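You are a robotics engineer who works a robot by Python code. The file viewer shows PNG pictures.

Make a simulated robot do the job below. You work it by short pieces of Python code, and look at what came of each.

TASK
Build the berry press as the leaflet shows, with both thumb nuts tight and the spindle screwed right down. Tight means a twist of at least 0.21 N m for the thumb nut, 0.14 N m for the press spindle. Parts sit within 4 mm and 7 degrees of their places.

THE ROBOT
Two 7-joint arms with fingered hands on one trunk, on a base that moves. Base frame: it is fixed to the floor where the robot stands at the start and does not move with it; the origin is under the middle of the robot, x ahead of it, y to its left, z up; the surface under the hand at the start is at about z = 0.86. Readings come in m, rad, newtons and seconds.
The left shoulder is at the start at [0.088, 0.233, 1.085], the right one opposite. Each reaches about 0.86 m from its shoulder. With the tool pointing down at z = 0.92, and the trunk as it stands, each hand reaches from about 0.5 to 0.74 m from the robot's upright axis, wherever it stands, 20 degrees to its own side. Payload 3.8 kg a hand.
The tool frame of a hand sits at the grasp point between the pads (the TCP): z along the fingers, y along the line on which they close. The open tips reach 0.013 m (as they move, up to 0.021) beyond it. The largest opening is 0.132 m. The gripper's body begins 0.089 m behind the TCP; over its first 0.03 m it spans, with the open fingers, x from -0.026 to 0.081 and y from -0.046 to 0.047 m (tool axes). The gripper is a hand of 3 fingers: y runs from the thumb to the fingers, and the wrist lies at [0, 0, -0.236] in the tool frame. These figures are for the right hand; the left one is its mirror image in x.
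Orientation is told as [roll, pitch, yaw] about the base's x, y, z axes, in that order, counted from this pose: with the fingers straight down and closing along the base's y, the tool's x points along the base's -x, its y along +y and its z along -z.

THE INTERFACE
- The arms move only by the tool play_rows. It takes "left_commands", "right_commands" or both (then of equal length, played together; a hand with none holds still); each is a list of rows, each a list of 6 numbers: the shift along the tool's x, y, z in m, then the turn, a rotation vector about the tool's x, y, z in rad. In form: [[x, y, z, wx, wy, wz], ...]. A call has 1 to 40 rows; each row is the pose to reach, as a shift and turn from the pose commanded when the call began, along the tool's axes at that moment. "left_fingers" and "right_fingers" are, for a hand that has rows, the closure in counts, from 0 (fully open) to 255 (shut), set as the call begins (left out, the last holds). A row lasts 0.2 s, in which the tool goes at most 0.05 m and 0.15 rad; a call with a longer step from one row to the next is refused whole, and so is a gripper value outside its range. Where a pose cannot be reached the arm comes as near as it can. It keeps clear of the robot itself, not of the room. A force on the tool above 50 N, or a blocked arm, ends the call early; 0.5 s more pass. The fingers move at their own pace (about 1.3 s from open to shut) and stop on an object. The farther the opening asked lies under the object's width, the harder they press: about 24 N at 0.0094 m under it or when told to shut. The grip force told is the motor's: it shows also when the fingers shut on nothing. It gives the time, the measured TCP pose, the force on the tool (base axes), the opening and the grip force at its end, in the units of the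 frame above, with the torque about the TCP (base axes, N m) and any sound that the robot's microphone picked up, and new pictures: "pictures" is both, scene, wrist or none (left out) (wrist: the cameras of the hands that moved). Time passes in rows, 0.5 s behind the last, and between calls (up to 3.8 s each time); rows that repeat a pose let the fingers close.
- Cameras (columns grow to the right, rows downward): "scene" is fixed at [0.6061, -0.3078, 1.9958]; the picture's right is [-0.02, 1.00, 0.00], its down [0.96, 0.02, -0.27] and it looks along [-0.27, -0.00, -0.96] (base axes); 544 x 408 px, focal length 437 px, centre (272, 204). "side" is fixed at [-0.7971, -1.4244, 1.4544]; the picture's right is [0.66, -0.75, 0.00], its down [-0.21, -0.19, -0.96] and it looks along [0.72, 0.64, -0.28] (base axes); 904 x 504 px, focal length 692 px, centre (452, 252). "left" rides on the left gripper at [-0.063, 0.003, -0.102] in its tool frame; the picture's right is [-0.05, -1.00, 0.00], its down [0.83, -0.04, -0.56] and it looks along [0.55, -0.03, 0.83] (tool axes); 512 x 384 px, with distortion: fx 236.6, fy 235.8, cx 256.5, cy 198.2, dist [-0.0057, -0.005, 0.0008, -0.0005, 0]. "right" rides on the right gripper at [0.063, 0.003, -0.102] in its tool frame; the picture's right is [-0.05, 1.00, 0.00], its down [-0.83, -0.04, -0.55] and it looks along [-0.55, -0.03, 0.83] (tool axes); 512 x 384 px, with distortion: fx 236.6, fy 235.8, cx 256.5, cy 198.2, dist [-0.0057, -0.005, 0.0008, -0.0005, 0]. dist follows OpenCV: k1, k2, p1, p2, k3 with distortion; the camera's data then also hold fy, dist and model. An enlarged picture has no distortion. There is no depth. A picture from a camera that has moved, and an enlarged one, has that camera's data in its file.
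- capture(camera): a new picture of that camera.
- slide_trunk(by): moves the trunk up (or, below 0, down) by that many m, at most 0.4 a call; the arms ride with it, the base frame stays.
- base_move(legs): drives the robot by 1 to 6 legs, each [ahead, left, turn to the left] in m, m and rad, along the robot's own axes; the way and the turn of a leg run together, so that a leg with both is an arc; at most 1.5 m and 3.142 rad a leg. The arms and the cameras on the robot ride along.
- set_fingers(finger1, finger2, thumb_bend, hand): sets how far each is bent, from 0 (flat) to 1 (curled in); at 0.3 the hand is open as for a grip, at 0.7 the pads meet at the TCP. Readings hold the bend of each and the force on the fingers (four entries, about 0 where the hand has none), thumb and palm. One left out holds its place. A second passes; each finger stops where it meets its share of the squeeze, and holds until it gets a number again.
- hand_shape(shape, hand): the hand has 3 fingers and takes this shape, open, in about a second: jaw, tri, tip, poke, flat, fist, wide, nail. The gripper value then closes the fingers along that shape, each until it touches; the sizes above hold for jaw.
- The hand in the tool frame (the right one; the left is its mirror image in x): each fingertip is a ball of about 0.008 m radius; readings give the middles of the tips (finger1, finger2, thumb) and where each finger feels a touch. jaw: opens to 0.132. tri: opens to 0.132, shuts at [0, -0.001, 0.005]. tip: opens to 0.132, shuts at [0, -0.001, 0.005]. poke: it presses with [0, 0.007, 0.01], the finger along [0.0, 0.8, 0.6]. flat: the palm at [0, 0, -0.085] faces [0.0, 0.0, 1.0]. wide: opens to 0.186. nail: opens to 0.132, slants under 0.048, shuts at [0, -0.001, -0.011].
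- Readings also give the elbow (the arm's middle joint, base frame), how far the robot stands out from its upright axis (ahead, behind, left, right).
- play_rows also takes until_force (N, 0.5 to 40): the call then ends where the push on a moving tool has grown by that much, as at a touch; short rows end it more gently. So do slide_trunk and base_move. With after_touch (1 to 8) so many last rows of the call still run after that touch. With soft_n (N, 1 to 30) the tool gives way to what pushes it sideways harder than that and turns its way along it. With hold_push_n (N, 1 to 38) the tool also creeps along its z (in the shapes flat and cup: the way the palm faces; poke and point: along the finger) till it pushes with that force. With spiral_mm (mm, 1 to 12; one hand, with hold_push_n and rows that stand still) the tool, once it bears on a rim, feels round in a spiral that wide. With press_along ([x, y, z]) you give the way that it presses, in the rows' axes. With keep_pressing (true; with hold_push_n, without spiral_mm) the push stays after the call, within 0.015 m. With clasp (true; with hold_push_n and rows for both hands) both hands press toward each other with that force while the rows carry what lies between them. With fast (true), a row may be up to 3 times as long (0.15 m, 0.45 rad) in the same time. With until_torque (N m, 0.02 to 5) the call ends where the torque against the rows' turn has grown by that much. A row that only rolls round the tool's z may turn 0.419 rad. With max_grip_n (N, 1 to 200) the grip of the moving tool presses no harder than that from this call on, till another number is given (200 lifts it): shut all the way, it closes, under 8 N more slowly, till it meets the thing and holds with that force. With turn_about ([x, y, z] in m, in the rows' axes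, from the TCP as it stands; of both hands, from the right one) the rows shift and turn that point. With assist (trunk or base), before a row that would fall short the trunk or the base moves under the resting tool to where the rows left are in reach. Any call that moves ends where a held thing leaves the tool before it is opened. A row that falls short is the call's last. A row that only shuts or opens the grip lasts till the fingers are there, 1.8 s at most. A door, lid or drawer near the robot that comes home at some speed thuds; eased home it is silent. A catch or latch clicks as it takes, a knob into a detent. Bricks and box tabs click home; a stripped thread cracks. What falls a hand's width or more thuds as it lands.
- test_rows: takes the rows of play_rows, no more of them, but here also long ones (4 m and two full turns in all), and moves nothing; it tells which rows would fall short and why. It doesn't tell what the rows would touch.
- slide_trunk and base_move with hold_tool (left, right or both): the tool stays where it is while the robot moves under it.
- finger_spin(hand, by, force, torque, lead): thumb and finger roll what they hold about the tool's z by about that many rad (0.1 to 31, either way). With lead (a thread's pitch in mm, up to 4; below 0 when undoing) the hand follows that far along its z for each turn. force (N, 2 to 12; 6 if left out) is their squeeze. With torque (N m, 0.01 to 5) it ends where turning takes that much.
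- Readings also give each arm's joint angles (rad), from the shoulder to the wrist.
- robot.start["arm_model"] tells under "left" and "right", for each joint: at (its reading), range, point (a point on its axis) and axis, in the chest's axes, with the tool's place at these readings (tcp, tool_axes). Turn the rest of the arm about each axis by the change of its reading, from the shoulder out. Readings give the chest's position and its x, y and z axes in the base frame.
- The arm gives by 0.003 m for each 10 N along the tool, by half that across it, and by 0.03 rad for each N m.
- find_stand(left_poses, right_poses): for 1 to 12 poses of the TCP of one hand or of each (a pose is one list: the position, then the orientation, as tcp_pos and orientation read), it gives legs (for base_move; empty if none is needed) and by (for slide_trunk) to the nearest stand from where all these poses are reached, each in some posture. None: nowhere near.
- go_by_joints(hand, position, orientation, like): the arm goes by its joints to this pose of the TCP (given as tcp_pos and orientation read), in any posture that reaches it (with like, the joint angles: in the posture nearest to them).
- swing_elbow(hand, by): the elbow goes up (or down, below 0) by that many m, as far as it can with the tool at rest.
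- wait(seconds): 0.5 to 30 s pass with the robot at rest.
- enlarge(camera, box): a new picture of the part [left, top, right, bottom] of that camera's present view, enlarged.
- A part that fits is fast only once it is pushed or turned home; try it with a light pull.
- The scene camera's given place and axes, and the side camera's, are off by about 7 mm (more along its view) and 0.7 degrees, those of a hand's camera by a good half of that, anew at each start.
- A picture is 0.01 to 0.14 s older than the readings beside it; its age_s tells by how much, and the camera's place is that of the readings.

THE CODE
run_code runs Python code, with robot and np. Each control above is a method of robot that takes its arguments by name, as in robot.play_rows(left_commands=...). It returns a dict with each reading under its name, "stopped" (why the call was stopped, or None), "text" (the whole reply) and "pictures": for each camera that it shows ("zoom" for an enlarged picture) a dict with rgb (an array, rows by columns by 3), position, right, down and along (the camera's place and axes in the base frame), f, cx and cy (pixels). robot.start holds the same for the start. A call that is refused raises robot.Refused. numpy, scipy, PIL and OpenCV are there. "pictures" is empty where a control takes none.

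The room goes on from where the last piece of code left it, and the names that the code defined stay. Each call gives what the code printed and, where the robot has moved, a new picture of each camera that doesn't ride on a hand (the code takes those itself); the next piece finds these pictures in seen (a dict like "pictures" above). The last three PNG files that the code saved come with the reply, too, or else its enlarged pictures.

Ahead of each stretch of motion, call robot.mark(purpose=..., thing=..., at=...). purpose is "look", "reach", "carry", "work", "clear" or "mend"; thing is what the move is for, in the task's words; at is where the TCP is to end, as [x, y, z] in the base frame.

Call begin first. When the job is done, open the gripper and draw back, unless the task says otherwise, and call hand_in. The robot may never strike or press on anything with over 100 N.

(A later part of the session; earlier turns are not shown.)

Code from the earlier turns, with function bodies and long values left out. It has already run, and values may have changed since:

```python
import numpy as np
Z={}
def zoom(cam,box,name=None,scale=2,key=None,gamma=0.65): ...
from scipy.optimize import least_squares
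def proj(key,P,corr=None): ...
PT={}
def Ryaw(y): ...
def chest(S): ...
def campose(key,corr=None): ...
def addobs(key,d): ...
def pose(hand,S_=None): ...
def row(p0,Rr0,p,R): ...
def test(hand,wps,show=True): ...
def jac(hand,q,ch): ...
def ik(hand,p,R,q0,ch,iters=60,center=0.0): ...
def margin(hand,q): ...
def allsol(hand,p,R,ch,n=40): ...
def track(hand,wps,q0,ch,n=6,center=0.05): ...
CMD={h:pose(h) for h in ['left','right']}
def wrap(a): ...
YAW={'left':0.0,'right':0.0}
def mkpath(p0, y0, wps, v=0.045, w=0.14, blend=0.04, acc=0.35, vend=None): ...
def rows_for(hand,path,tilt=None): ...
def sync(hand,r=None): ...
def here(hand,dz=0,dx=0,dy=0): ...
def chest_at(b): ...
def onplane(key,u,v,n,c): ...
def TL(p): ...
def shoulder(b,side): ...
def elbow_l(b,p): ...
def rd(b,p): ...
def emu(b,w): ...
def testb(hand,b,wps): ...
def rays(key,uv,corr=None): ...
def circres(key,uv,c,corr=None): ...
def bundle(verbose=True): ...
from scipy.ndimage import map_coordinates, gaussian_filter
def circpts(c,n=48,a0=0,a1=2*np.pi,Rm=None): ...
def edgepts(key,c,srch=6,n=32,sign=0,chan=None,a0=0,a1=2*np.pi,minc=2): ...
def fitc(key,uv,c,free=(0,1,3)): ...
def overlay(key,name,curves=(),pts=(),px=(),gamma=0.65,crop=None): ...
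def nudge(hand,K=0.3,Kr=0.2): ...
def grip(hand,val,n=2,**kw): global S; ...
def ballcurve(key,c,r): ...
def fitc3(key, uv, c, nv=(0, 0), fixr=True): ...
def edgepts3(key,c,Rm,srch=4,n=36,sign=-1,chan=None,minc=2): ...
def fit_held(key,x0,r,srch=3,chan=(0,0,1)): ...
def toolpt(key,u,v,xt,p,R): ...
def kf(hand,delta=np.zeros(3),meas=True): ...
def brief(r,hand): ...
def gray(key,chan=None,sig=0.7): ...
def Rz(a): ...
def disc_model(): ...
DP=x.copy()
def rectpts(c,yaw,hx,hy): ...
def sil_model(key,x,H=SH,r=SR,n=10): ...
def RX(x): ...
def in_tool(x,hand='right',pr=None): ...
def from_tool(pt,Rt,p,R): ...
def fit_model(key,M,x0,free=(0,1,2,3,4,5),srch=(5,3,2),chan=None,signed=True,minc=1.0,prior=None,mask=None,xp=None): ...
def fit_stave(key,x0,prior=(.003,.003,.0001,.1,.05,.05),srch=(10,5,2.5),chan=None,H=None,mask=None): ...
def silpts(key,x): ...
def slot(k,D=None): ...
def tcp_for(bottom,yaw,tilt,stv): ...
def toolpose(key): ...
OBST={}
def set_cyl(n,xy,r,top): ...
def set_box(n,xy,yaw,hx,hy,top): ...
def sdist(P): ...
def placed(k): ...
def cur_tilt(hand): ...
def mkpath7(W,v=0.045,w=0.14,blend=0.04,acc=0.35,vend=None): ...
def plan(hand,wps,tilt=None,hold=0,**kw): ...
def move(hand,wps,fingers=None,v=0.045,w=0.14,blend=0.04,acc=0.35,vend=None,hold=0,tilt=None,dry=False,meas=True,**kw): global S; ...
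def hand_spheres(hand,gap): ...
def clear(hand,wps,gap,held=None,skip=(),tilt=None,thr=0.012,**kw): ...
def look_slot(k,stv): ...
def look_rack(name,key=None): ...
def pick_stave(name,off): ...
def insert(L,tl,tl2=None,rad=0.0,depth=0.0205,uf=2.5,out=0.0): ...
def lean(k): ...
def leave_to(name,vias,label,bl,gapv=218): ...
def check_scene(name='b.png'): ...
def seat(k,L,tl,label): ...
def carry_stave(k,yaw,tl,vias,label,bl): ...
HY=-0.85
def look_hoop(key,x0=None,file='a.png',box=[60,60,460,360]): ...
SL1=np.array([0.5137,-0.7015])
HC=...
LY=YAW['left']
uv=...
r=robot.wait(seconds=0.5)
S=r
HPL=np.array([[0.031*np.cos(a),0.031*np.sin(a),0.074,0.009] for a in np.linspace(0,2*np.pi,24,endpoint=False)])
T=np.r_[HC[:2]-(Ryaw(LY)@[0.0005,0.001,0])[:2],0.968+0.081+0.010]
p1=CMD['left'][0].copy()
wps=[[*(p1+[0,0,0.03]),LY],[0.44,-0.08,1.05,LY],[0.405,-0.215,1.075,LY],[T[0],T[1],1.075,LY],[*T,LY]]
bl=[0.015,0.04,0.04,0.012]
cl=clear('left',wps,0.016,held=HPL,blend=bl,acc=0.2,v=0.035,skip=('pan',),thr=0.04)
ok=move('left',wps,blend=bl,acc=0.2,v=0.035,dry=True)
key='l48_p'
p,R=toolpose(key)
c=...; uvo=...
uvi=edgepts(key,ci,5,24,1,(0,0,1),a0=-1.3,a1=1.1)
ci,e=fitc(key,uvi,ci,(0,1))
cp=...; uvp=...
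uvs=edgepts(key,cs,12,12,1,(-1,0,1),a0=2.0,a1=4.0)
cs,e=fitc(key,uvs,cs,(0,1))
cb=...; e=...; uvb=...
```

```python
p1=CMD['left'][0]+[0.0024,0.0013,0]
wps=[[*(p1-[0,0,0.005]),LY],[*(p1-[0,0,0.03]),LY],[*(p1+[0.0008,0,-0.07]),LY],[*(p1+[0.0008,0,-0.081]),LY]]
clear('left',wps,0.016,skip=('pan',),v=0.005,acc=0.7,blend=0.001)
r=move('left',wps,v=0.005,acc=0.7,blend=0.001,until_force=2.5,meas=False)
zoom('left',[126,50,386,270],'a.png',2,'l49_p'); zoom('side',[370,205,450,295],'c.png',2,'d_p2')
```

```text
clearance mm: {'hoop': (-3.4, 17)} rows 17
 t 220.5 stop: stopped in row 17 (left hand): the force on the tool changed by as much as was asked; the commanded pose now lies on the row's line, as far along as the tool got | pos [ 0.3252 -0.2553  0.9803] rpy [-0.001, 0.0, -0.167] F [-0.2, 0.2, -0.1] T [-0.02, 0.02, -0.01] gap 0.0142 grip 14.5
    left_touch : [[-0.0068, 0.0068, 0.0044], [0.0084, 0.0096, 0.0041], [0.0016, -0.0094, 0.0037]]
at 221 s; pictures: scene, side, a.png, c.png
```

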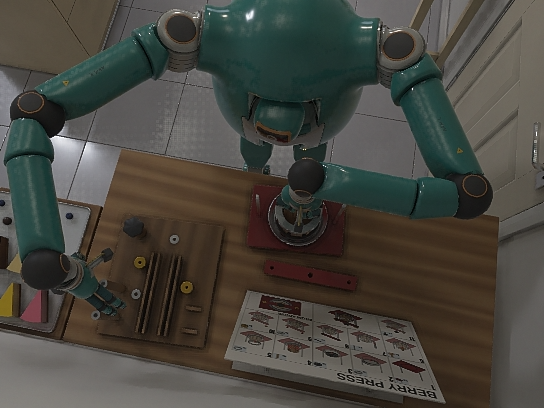

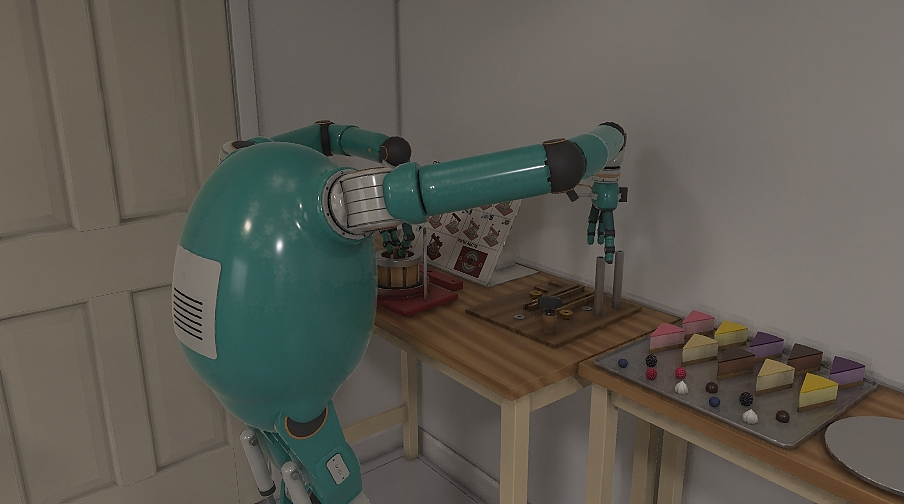

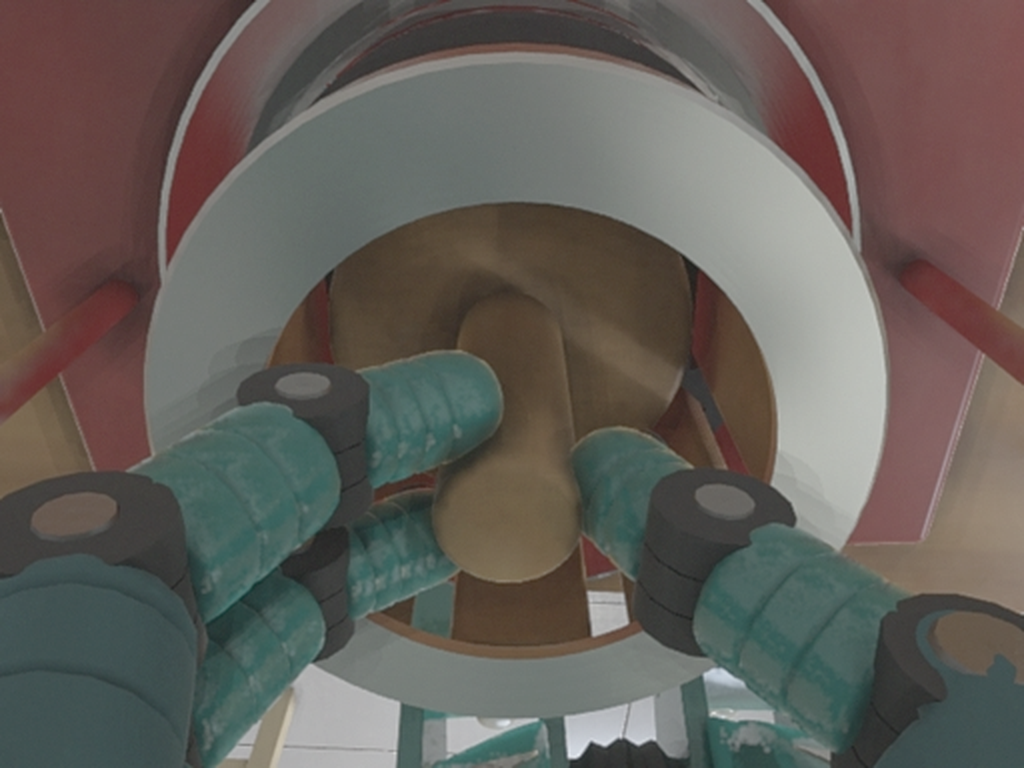

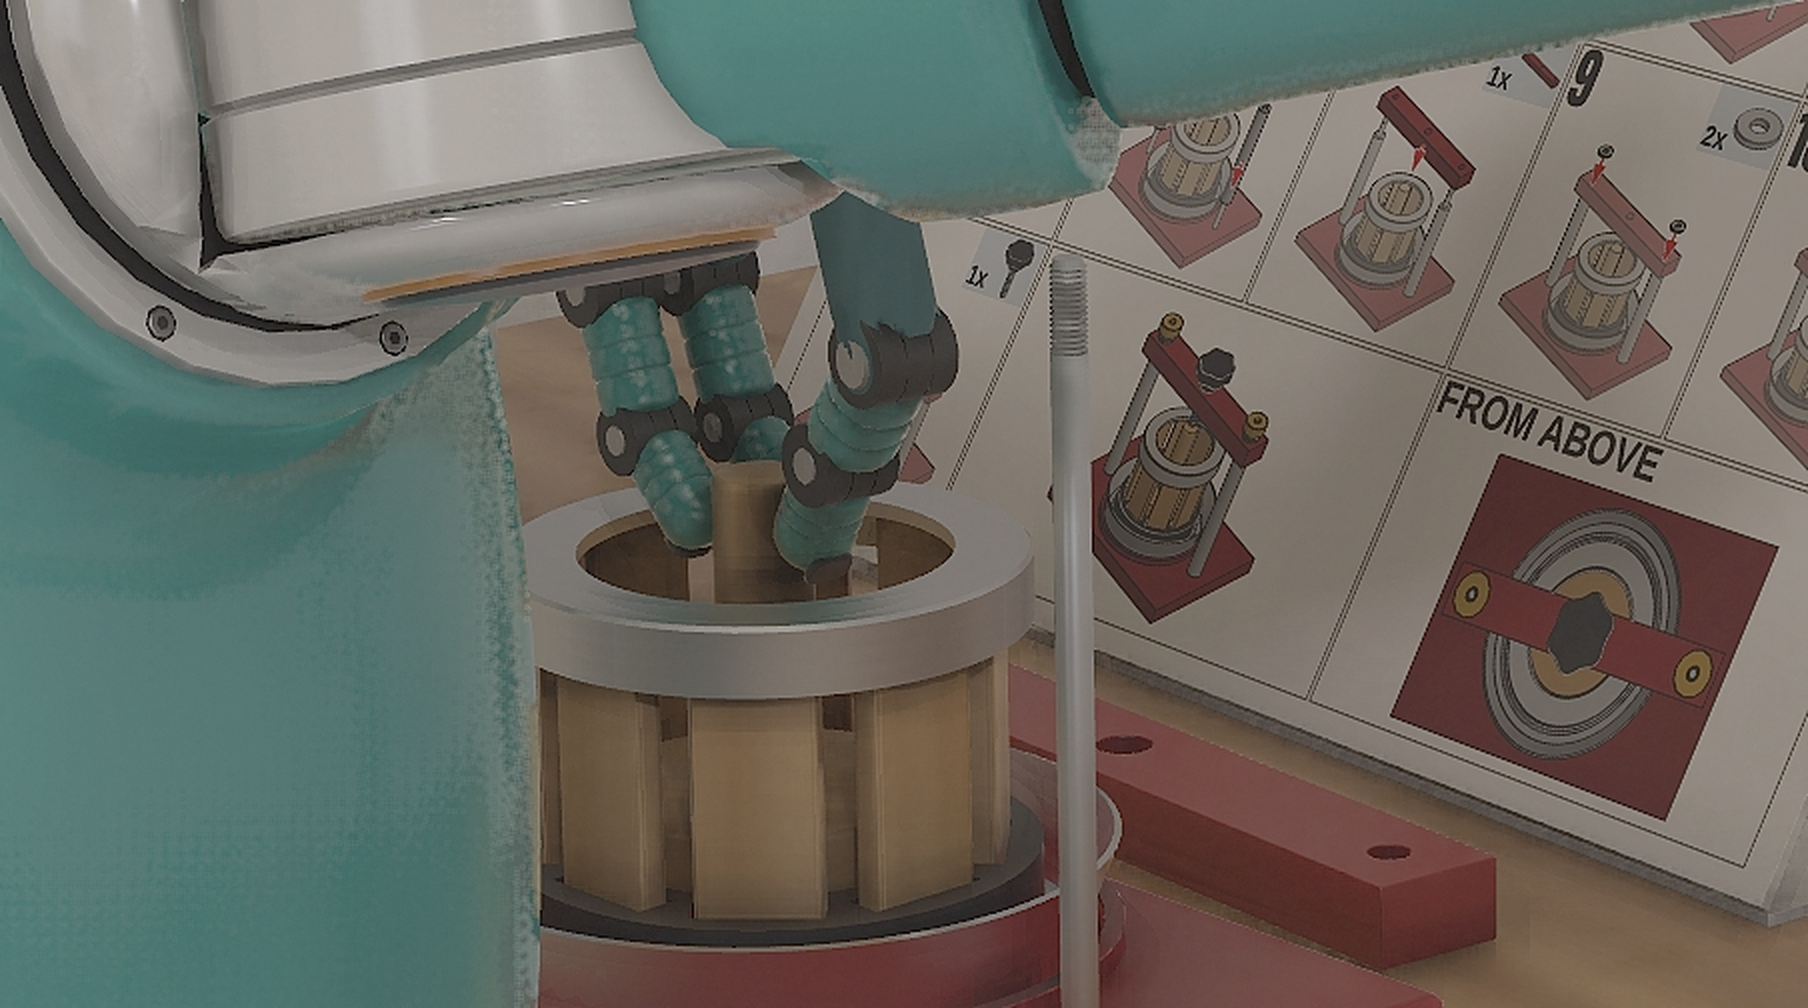

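```python
robot.mark(purpose='clear',thing='plunger',at=[0.45,-0.04,1.03])
grip('left',182,1)
set_cyl('plstem',DP[:2],0.011,0.986)
p1=CMD['left'][0].copy()
wps=[[*(p1+[0,0,0.035]),LY],[0.345,-0.25,1.075,-0.25],[0.41,-0.14,1.08,-0.8],[0.45,-0.04,1.03,-1.5]]; bl=[0.02,0.03,0.05]
cl=clear('left',wps,0.038,blend=bl,acc=0.25,skip=('pan','hoop'),thr=0.04)
track('left',wps,S['left_joint angles'],chest(S))
if cl>0.002 and move('left',wps,blend=bl,acc=0.25,dry=True):
    move('left',wps,blend=bl,acc=0.25)
    zoom('scene',[250,175,345,255],'t1.png',2,'s_p3')
    cs=[*DP[:2],0.986,0.0108]
    for it in range(2):
        uv=edgepts('s_p3',cs,8 if it==0 else 3,24,-1,(1,0,0),a0=1.3,a1=5.0); cs,e=fitc('s_p3',uv,cs,(0,1)); print('stem',cs,len(e),np.median(np.abs(e)))
    c=HC.copy(); uv2=edgepts('s_p3',c,5,48,1,(0,0,1)); c,e=fitc('s_p3',uv2,c,(0,1)); print('hoop',c)
    overlay('s_p3','t1.png',[circpts(cs),circpts(c)],[PT['pRt'],PT['pLt']],px=uv)
def look_ring(key,c0,ro,ri,box,file='a.png',hand='right',chan=(0,0,1),so=-1,si=1,free=(0,1,2)):
    zoom(hand,box,file,2,key); p,R=toolpose(key); c=[*c0,ro]
    for it in range(2):
        uv=edgepts(key,c,14 if it==0 else 4,36,so,chan); c,e=fitc(key,uv,c,free)
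    ci=[*c[:3],ri]; uvi=edgepts(key,ci,5,24,si,chan); ci,ei=fitc(key,uvi,ci,(0,1,3))
    print('outer',c,len(e),np.median(np.abs(e)).round(3),'inner',ci,len(ei),np.median(np.abs(ei)).round(3),'rel mm',((c[:3]-p)*1000).round(2))
    overlay(key,file,[circpts(c),circpts(ci)],px=np.r_[uv,uvi]); return c[:3]-p
d=look_ring('r46_s',[*SL1,1.0036],0.010,0.005,[200,100,320,220])
print(CMD['right'][0],CMD['right'][0]+d)
```

```text
t 221.9 stop: None | pos [ 0.3252 -0.2552  0.9803] rpy [-0.001, 0.0, -0.167] F [0.15, 0.4, 0.22] T [-0.01, 0.01, -0.01] gap 0.0368 grip 0.0
   tips [[-0.012, 0.0256, 0.0045], [0.0122, 0.0257, 0.0054], [0.0002, -0.0284, 0.0042]] ff [0.0, 0.0, 0.0, 0.1, 0.0, 0.1] bend [0.59, 0.59, 0.59]
  clearance mm: {'pRt': (35.3, 1), 'pLt': (33.4, 2), 'plstem': (7.8, 1)} rows 14
[ 0.3262 -0.2555  1.0153 -0.167 ] [ 1.79  0.87 -1.29  2.16 -1.37  1.51  0.01] err 0.0 m 0.36 elbow [0.35 0.04 1.26]
[ 0.345 -0.25   1.075 -0.25 ] [ 1.94  0.93 -1.3   2.06 -1.21  1.54 -0.2 ] err 0.0 m 0.45 elbow [0.33 0.05 1.31]
[ 0.41 -0.14  1.08 -0.8 ] [ 1.87  1.22 -1.34  1.98 -1.22  1.58 -1.13] err 0.0 m 0.43 elbow [0.29 0.13 1.3 ]
[ 0.45 -0.04  1.03 -1.5 ] [ 1.73  1.4  -1.42  1.91 -1.32  1.5  -2.14] err 0.0 m 0.51 elbow [0.25 0.18 1.28]
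  test 14 every row is in reach
 t 225.2 stop: None | pos [ 0.4501 -0.0391  1.0288] rpy [-0.002, 0.001, -1.498] F [0.4, 0.0, -0.2] T [0.01, -0.06, -0.03] gap 0.0372 grip 0.1
   err mm [ 0.1  0.9 -1.2] mrad [1. 2. 2.] q [1.405, 1.332, -0.977, 1.895, -1.426, 1.7, -2.093]
stem [ 0.3241 -0.254   0.986   0.0108] 24 0.08002242081604813
stem [ 0.3241 -0.254   0.986   0.0108] 24 0.06299187385090449
hoop [ 0.323  -0.2551  0.968   0.041 ]
outer [ 0.5139 -0.7001  1.0034  0.01  ] 36 0.036 inner [ 0.5139 -0.7002  1.0034  0.0047] 24 0.02 rel mm [  0.81   0.43 -24.94]
[ 0.5136 -0.7017  1.0287] [ 0.5144 -0.7012  1.0038]
at 225 s; pictures: scene, side, t1.png, a.png
```

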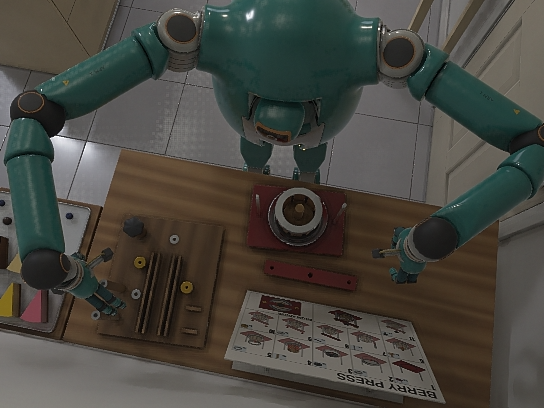

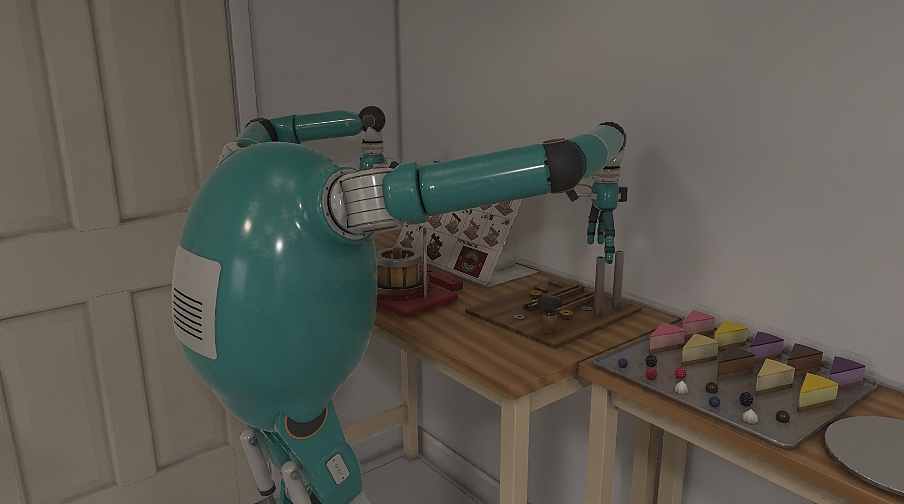

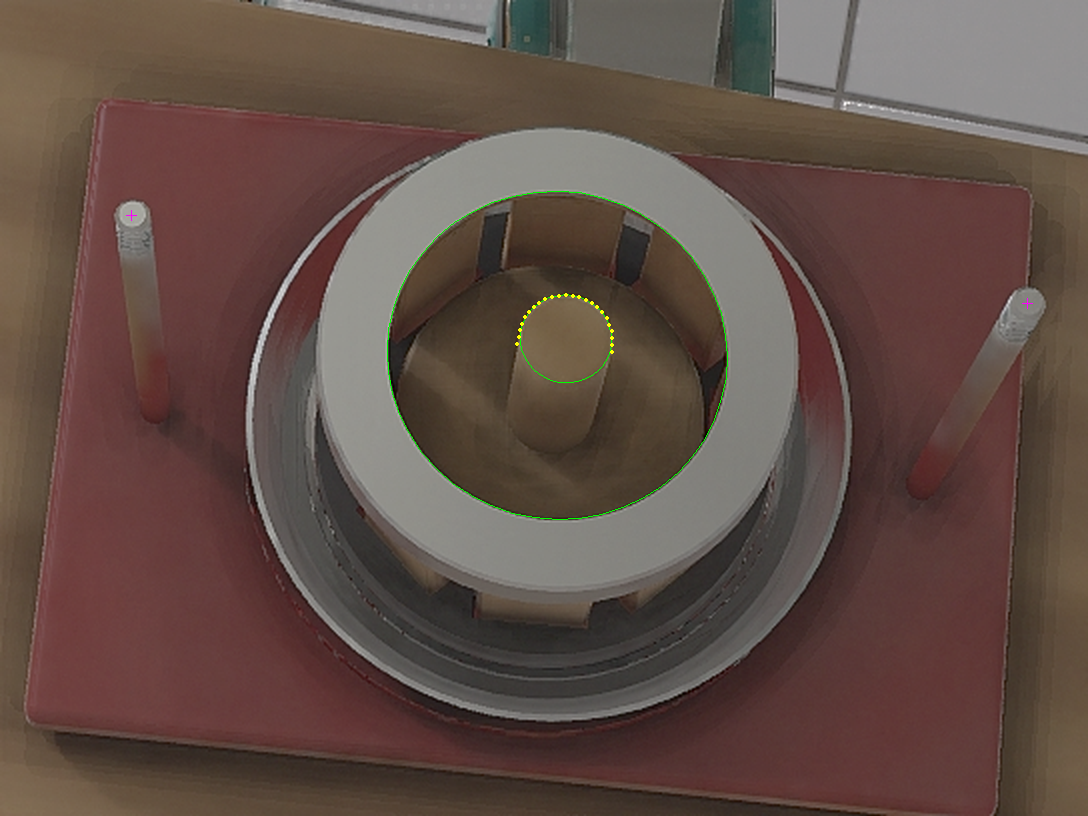

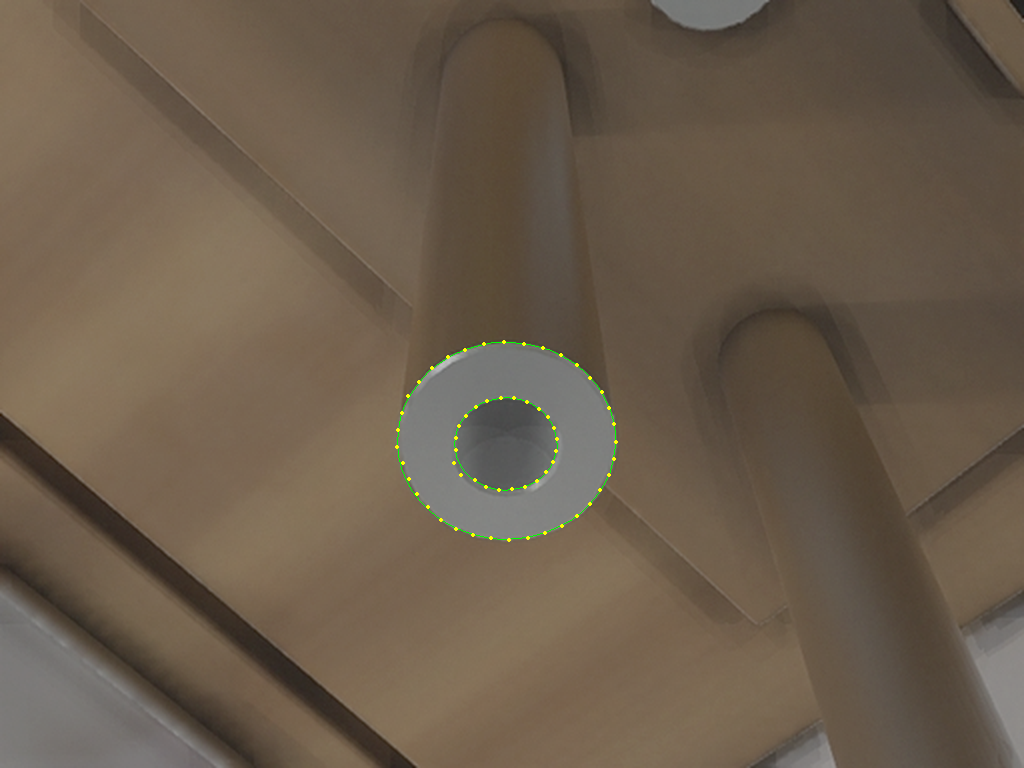

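```python
def pick_sleeve(d,name,key):
    y=YAW['right']; tg=CMD['right'][0]+d-Ryaw(y)@[0,0.0015,0]+[0,0,-0.012]
    robot.mark(purpose='reach',thing='sleeve',at=list(tg))
    move('right',[[*tg[:2],tg[2]+0.02,y],[*tg,y]],v=0.012,blend=0.005,fingers=185,meas=False)
    zoom('right',[195,100,325,260],'a.png',2,key); p,R=toolpose(key)
    c=[*(p+R@[0,0.0015,-0.012]),0.010]
    for it in range(2):
        uv=edgepts(key,c,20 if it==0 else 4,36,-1,(0,0,1)); c,e=fitc(key,uv,c,(0,1,2))
    t=R.T@(c[:3]-p); print('top in tool mm',t*1000,len(e),np.median(np.abs(e)).round(3)); overlay(key,'a.png',[circpts(c)],px=uv)
    return t
t=pick_sleeve(d,'sl1','r47_s')
if abs(t[0])<0.0015 and abs(t[1]-0.0015)<0.0015:
    r=grip('right',255,2,max_grip_n=16); OBST.pop('sl1',None)
    zoom('right',[195,100,325,260],'b.png',2,'r48_s')
```

```text
t 226.7 stop: None | pos [ 0.5151 -0.7033  0.9901] rpy [-0.002, -0.003, -0.851] F [-1.0, 1.1, 0.1] T [0.04, -0.02, 0.01] gap 0.0494 grip 0.4
   err mm [ 1.8 -1.1 -1.7] mrad [-4. -0. -1.] q [1.58, 1.22, -1.37, 1.288, 1.735, -1.52, -0.393]
top in tool mm [  0.1347   1.5209 -12.3755] 36 0.071
 t 228.6 stop: None | pos [ 0.5151 -0.7033  0.9898] rpy [-0.002, -0.003, -0.851] F [0.25, 0.09, 0.0] T [0.02, 0.01, 0.03] gap 0.0108 grip 11.0
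    right_touch : [[0.008, 0.0077, 0.0045], [-0.0066, 0.0052, 0.0054], [0.0027, -0.0107, 0.004]]
   tips [[0.0128, 0.012, 0.0051], [-0.0125, 0.0085, 0.0049], [0.0004, -0.0158, 0.0039]] ff [6.4, 4.9, 0.0, 0.1, 9.9, 0.0] bend [0.68, 0.69, 0.65]
at 229 s; pictures: scene, side, a.png, b.png
```

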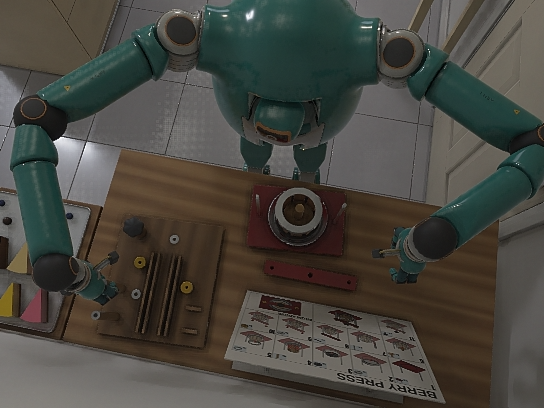

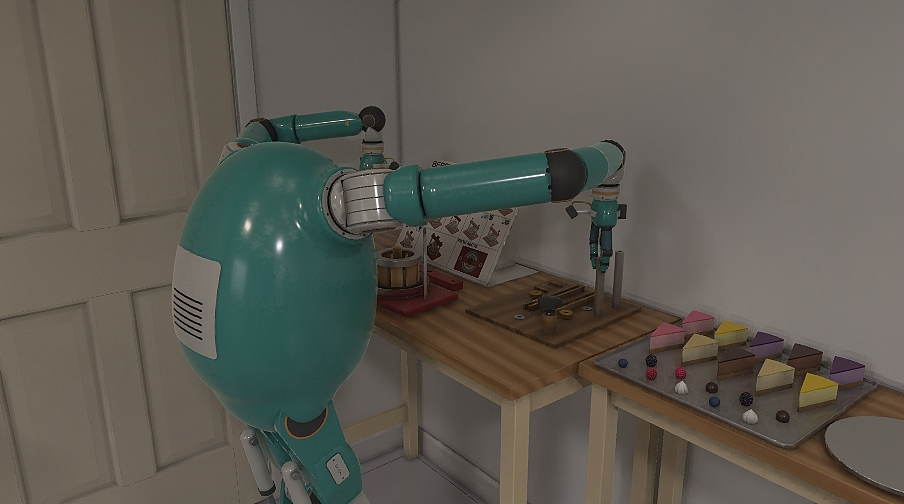

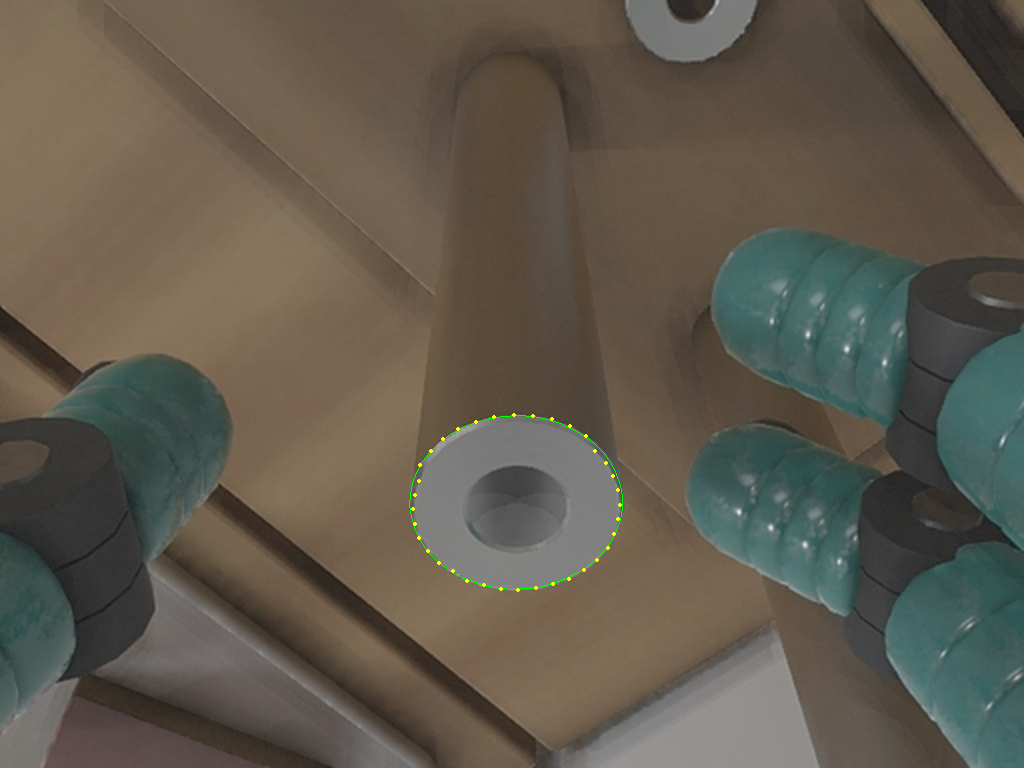

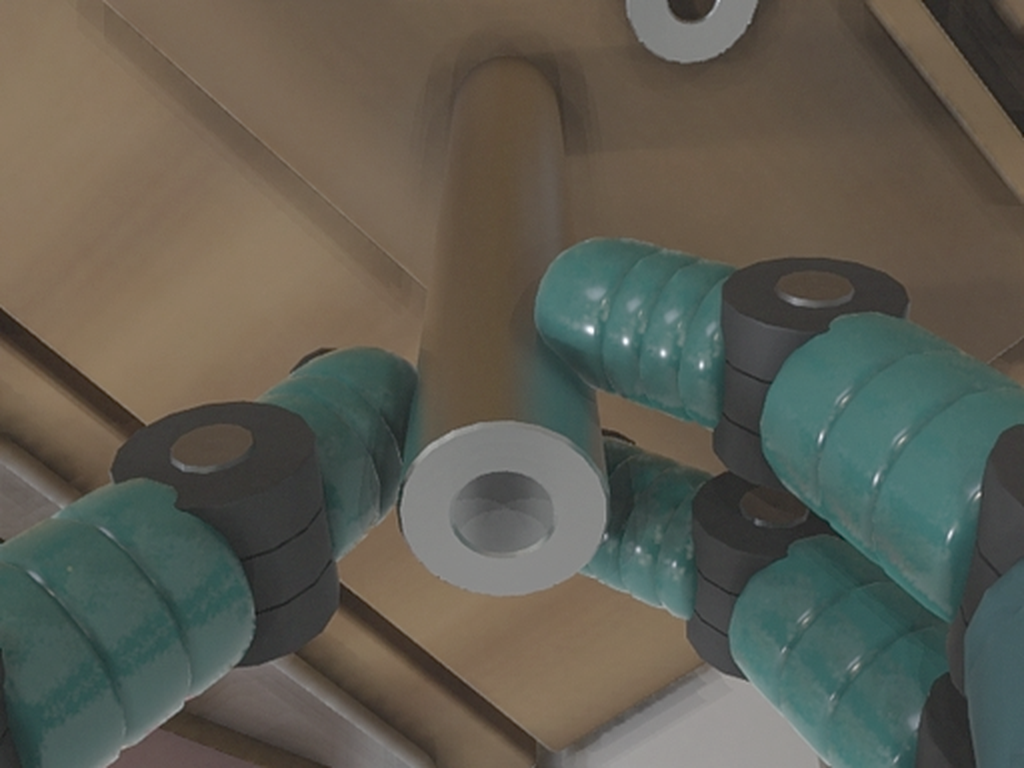

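```python
HSL=np.array([[0,0,z,0.010] for z in np.linspace(-0.005,0.115,13)])
PR=PT['pRt'].copy(); PLp=PT['pLt'].copy()
p1=CMD['right'][0].copy(); T=np.r_[PR[:2],1.205]
wps=[[*(p1+[0,0,0.05]),HY],[0.46,-0.60,1.15,HY],[0.36,-0.42,1.21,HY],[*T,HY]]; bl=[0.03,0.05,0.04]
cl=clear('right',wps,0.012,held=HSL,blend=bl,acc=0.15,v=0.035,skip=('pan',),thr=0.04)
if cl>0.01 and move('right',wps,blend=bl,acc=0.15,v=0.035,dry=True):
    robot.mark(purpose='carry',thing='sleeve',at=[*PR[:2],1.003])
    move('right',wps,blend=bl,acc=0.15,v=0.035,meas='load')
    zoom('right',[195,85,325,245],'a.png',2,'r49_s'); zoom('right',[215,85,300,150],'b.png',2,'r49_z')
    zoom('side',[390,180,460,250],'c.png',2,'d_s1')
```

```text
clearance mm: {'pRt': (27.0, 20), 'sl2': (23.4, 1)} rows 20
  test 20 every row is in reach
 t 233.0 stop: None | pos [ 0.3156 -0.3541  1.2032] rpy [-0.002, -0.003, -0.851] F [0.7, -0.5, -1.1] T [0.05, 0.01, 0.01] gap 0.0108 grip 15.8
    right_touch : [[0.0076, 0.0076, 0.0046], [-0.007, 0.0057, 0.0033], [0.0013, -0.0088, 0.0043]]
   err mm [ 0.4  0.7 -1.8] mrad [-4. -0. -1.] q [2.173, 0.881, -1.187, 1.85, 2.183, -1.731, 0.742]
at 233 s; pictures: scene, side, a.png, b.png, c.png
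```

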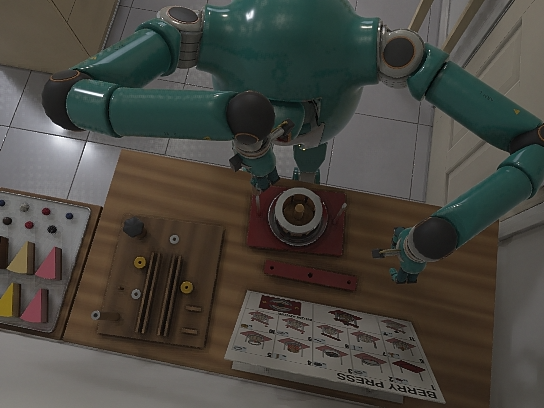

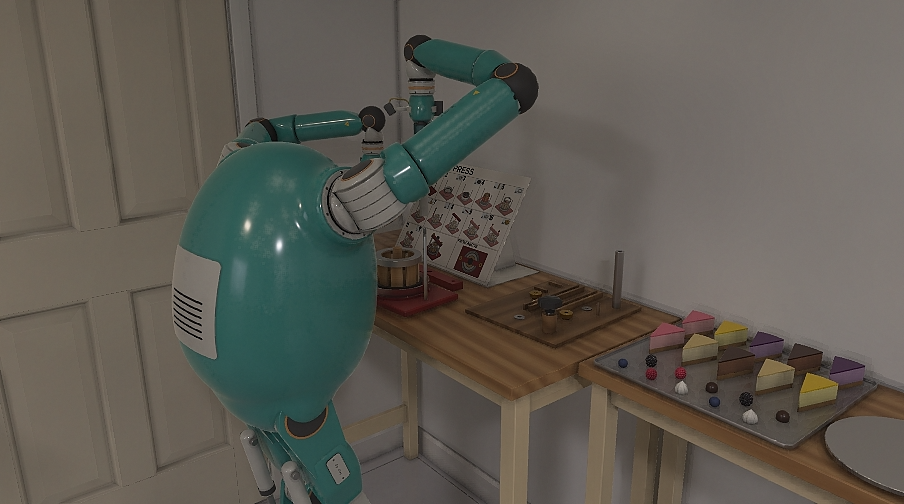

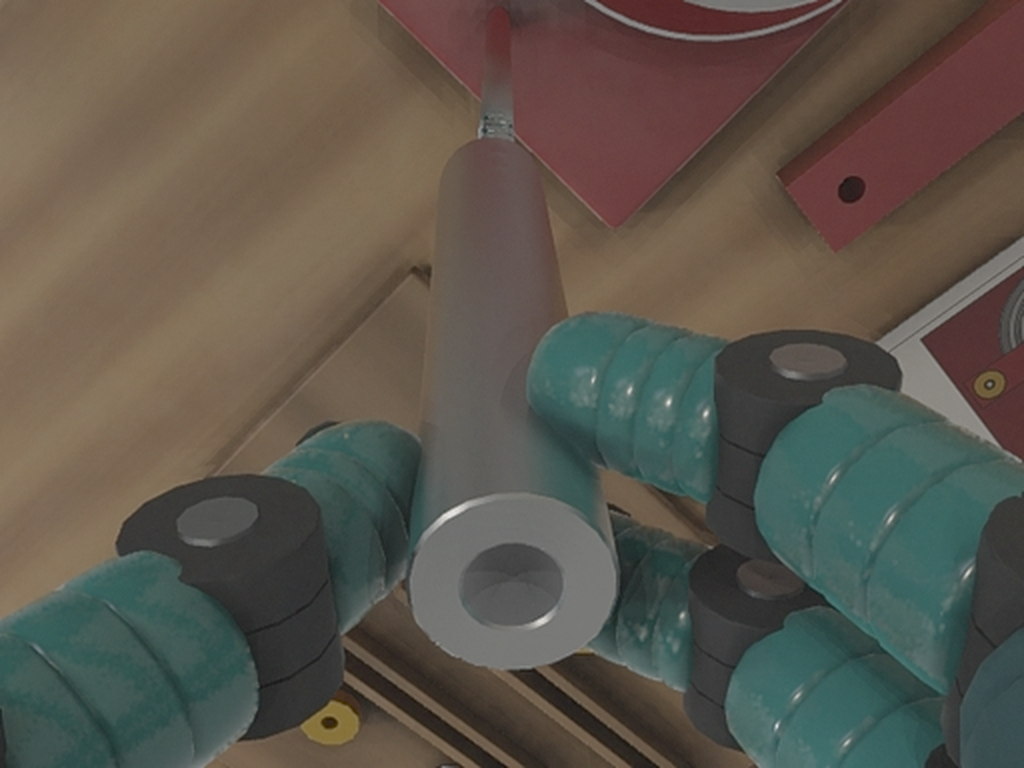

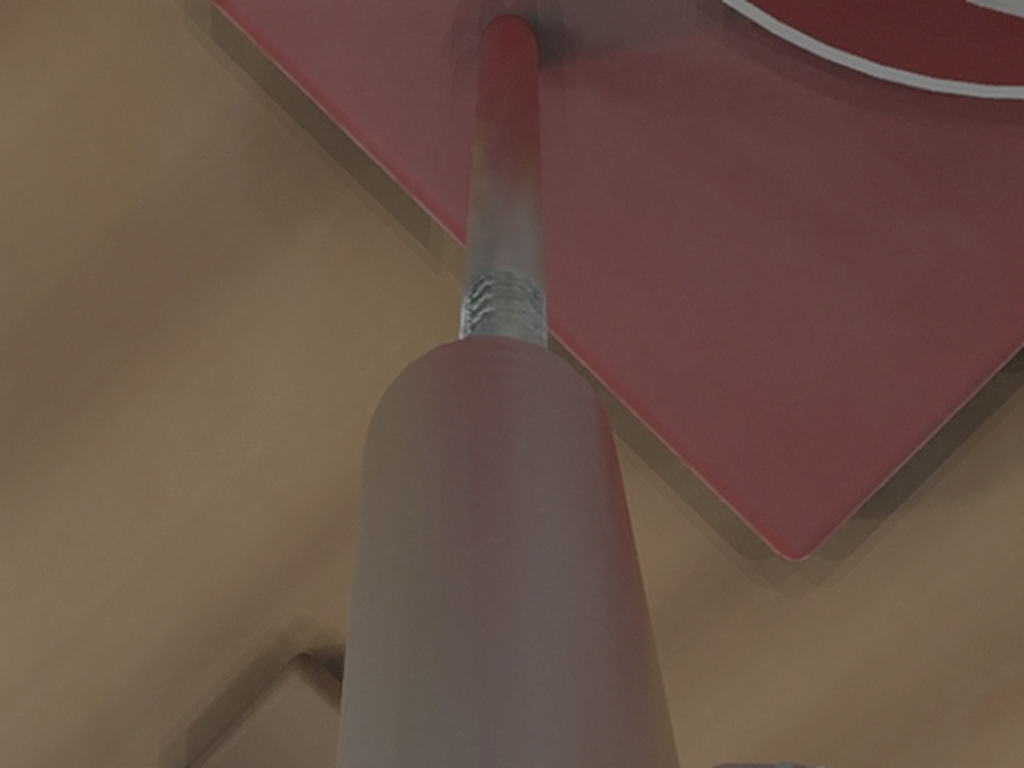

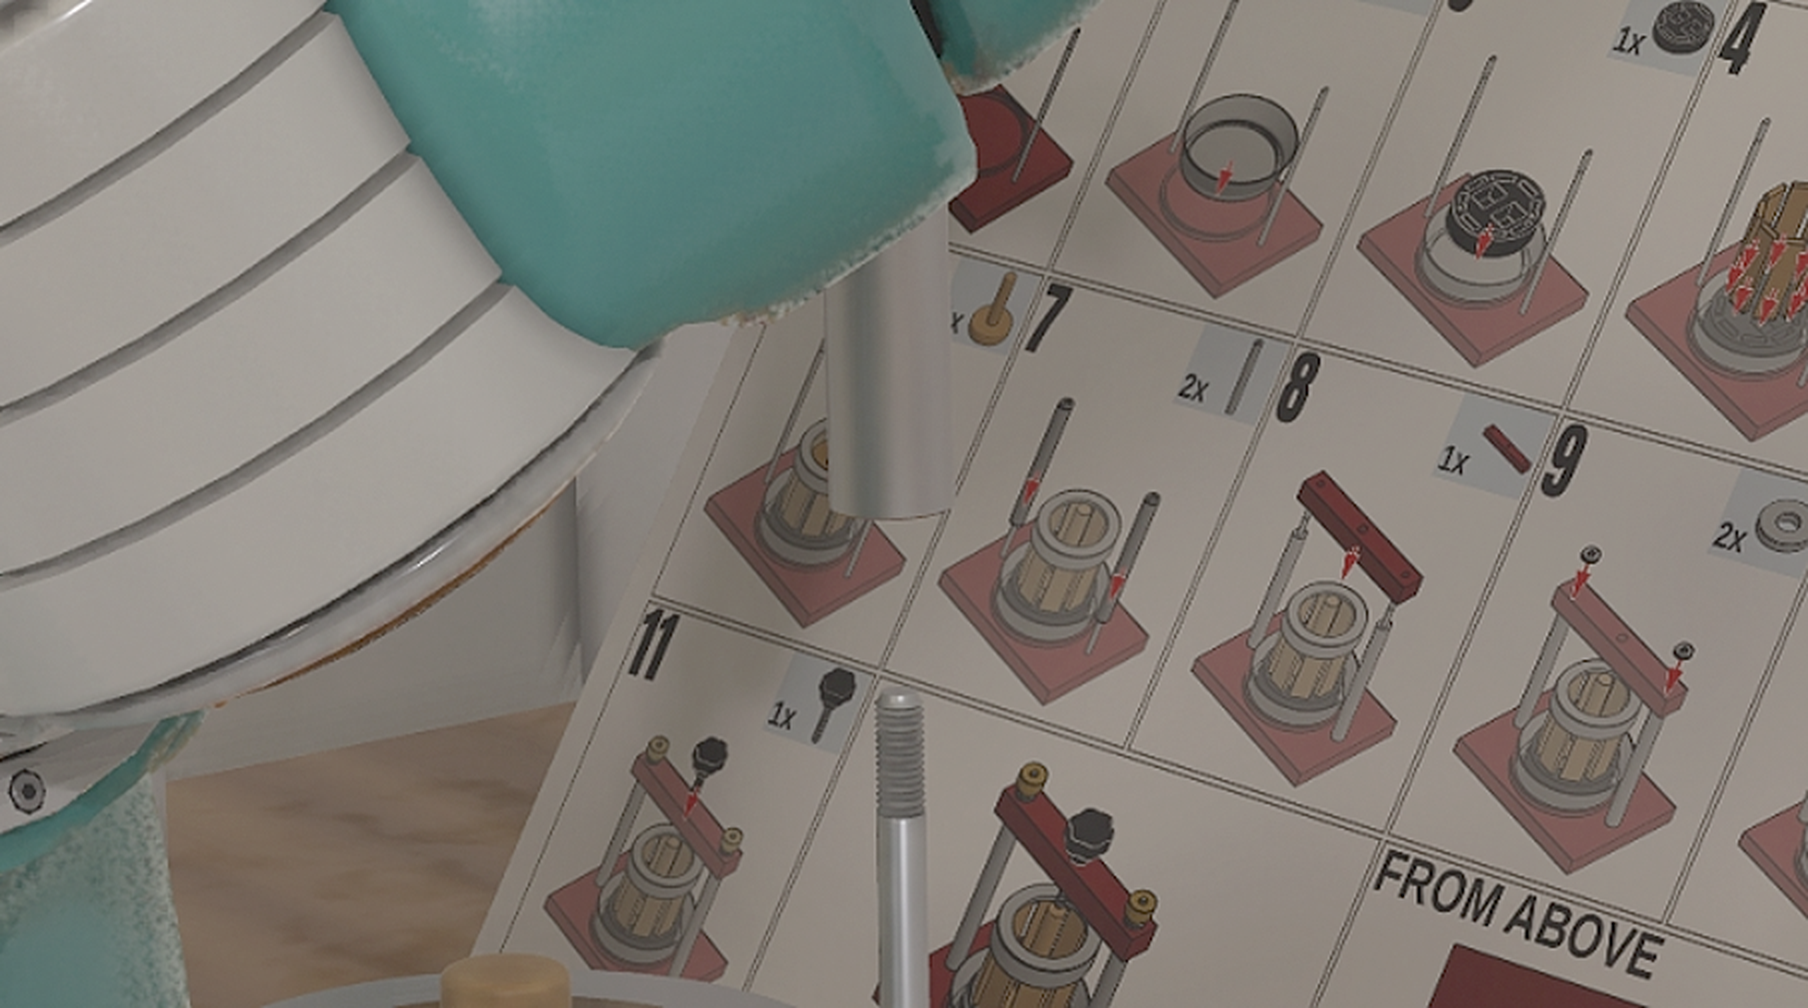

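```python
def snap(key,uv,nn,srch,minc=1.5,sig=1.0):
    z=Z[key]; s=z['scale']
    if '_g' not in z: z['_g']=[gaussian_filter(np.asarray(z['rgb'])[:,:,c].astype(float),sig) for c in range(3)]
    G=z['_g']; ts=np.arange(-srch,srch+.01,0.1); out=[];ok=[]
    for p,d in zip(uv/s,nn):
        q=p+ts[:,None]*d
        if q.min()<1 or q[:,0].max()>G[0].shape[1]-1 or q[:,1].max()>G[0].shape[0]-1: out.append(p*s); ok.append(False); continue
        sc=np.sqrt(sum((np.gradient(map_coordinates(g,[q[:,1]-.5,q[:,0]-.5],order=1))/0.1)**2 for g in G)); sc=gaussian_filter(sc,5)
        i=(sc*np.exp(-0.5*(ts/(srch*1.2))**2)).argmax(); j=max(i-8,0)+sc[max(i-8,0):i+9].argmax()
        out.append(q[j]*s); ok.append(sc[j]>minc and 0<j<len(ts)-1)
    return np.array(out),np.array(ok)
def campos(key):
    return rays(key,np.array([[100.,100.]]))[0].reshape(-1,3)[0]
def cyl_sil(key,b,ax,r,ts):
    C=campos(key); v=C-b; v=v-(v@ax)*ax; D=np.linalg.norm(v); u=v/D; w=np.cross(ax,u); P=[];T=[]
    for sg in(1,-1):
        o=r*(u*r/D+sg*w*np.sqrt(1-(r/D)**2))
        for t in ts: P.append(b+ax*t+o); T.append(ax)
    return np.array(P),np.array(T)
def cyl_arc(key,b,ax,r,angs):
    C=campos(key); v=C-b; v=v-(v@ax)*ax; u=v/np.linalg.norm(v); w=np.cross(ax,u); a=np.array(angs)[:,None]
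    return b+r*(np.cos(a)*u+np.sin(a)*w),-np.sin(a)*u+np.cos(a)*w
def cat(*L): return np.concatenate([l[0] for l in L]),np.concatenate([l[1] for l in L])
def fit_edges(models,x0,sig,srch=(10,4,2),xp=None,minc=1.5,w=0.5):
    # models: {key: f(x)->(P,T)}; prior sigma sig
    x=np.array(x0,float); xp=x.copy() if xp is None else np.array(xp,float); sig=np.array(sig,float)
    for sr in srch:
        obs={}
        for key,f in models.items():
            P,T=f(x); uv=proj(key,P); t=proj(key,P+T*1e-4)-uv; nn=np.c_[t[:,1],-t[:,0]]; nn/=np.linalg.norm(nn,axis=1)[:,None]
            q,ok=snap(key,uv,nn,sr,minc); obs[key]=(q,nn,ok)
        def res(xx,pr=True):
            out=[(((proj(k,models[k](xx)[0])-q)*nn).sum(1)/Z[k]['scale']/w)[ok] for k,(q,nn,ok) in obs.items()]
            return np.concatenate(out+([(xx-xp)/sig] if pr else []))
        x=least_squares(res,x,loss='soft_l1' if sr>4 else 'cauchy',x_scale=sig).x
    e=res(x,False)*w
    return x,{k:q[ok] for k,(q,nn,ok) in obs.items()},e
UP=np.array([0,0,1.]); SLEN=0.1365
def axis(a,b): v=np.array([a,b,1.]); return v/np.linalg.norm(v)
def sleeve_model(key,full=True):
    def f(x):
        ax=axis(x[3],x[4]); b=x[:3]
        L=[cyl_sil(key,b,ax,0.010,np.linspace(0.004,0.075,10)),cyl_arc(key,b,ax,0.010,np.linspace(-1.3,1.3,15))]
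        if full: L.append(cyl_arc(key,b+ax*(SLEN-0.0003),ax,0.010,np.linspace(1.6,2*np.pi-1.6,14))); L.append(cyl_arc(key,b+ax*SLEN,ax,0.0047,np.linspace(-1.2,1.2,6)))
        return cat(*L)
    return f
def post_model(key,zs,foot=True):
    def f(x):
        b=np.array([x[0],x[1],0.878]); L=[cyl_sil(key,b,UP,0.004,np.array(zs)-0.878)]
        if foot: L.append(cyl_arc(key,b,UP,0.004,np.linspace(-1.1,1.1,9)))
        return cat(*L)
    return f
def look_sleeve(tag,P0,b_tool=None,ztop=1.04):
    ka,kb=tag+'_s',tag+'_z'
    zoom('right',[195,85,325,245],'a.png',2,ka); zoom('right',[215,78,300,148],'b.png',2,kb)
    p,R=toolpose(ka); b_tool=np.array([0,0,0.1243]) if b_tool is None else b_tool
    b=p+R@b_tool; top=p+R@[0,0,-0.0123]; a=(top-b)/(top-b)[2]
    x,E,e=fit_edges({ka:sleeve_model(ka)},[*b,a[0],a[1]],[.004,.004,.0007,.03,.03],srch=(12,5,2))
    bt=R.T@(x[:3]-p); at=R.T@axis(x[3],x[4]); print('sleeve foot in tool',(bt*1000).round(2),'lean',x[3:].round(4),len(e),np.median(np.abs(e)).round(2))
    overlay(ka,'a.png',px=E[ka],pts=sleeve_model(ka)(x)[0][::4])
    p,R=toolpose(kb); b=p+R@bt; ax=R@at
    x2,E2,e=fit_edges({kb:sleeve_model(kb,False)},[*b,ax[0]/ax[2],ax[1]/ax[2]],[.002,.002,.00001,.003,.003],srch=(6,3,2)); print(' zoomed',((x2[:3]-b)*1000).round(2),np.median(np.abs(e)).round(2))
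    off=p-CMD['right'][0]
    y,E3,e=fit_edges({kb:post_model(kb,np.linspace(0.885,ztop,14))},P0[:2]+off[:2],[.003,.003],srch=(14,5,2)); 
    d=np.r_[y,1.0525+off[2]]-x2[:3]; print('post',y,len(e),np.median(np.abs(e)).round(2),'post top - foot mm',(d*1000).round(2),'in tool',(R.T@d*1000).round(2))
    overlay(kb,'b.png',[circpts([*y,1.0525+off[2],0.004]),circpts([*x2[:3],0.010]),circpts([*y,0.878,0.004])],px=np.r_[E2[kb],E3[kb]])
    return d,bt,x
d,bt,xs=look_sleeve('r50',PR)
k='d_s1'
y,E3,e=fit_edges({k:post_model(k,np.linspace(1.0,1.028,8),False)},PR[:2],[.003,.003],srch=(6,3,2))
b=CMD['right'][0]+CMD['right'][1]@bt
def f(x): return cat(cyl_sil(k,x[:3],axis(*xs[3:]),0.010,np.linspace(0.002,0.03,10)),cyl_arc(k,x[:3],axis(*xs[3:]),0.010,np.linspace(-1.1,1.1,9)))
x3,E4,e=fit_edges({k:f},b,[.003,.003,.003],srch=(8,3,2))
rt=np.cross(PR-campos(k),UP); rt/=np.linalg.norm(rt); print('side: post - foot along',rt,(np.r_[y,0]-x3)@rt*1000,'hand cam',d@rt*1000,'foot z',x3[2],b[2])
overlay(k,'c.png',[circpts([*y,1.0525,0.004])],px=np.r_[E3[k],E4[k]])
```

```text
sleeve foot in tool [ -0.99  -1.98 121.95] lean [0.0056 0.0336] 50 0.15
 zoomed [-0.08  0.07  0.  ] 0.18
post [ 0.3159 -0.3565] 35 0.2 post top - foot mm [  0.96  -0.11 -29.77] in tool [-0.48  0.75 29.78]
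side: post - foot along [ 0.6921 -0.7218  0.    ] 0.4245097142184616 hand cam 0.7453424670641517 foot z 1.082081422275684 1.082256531499591
at 233 s; pictures: a.png, b.png, c.png
```

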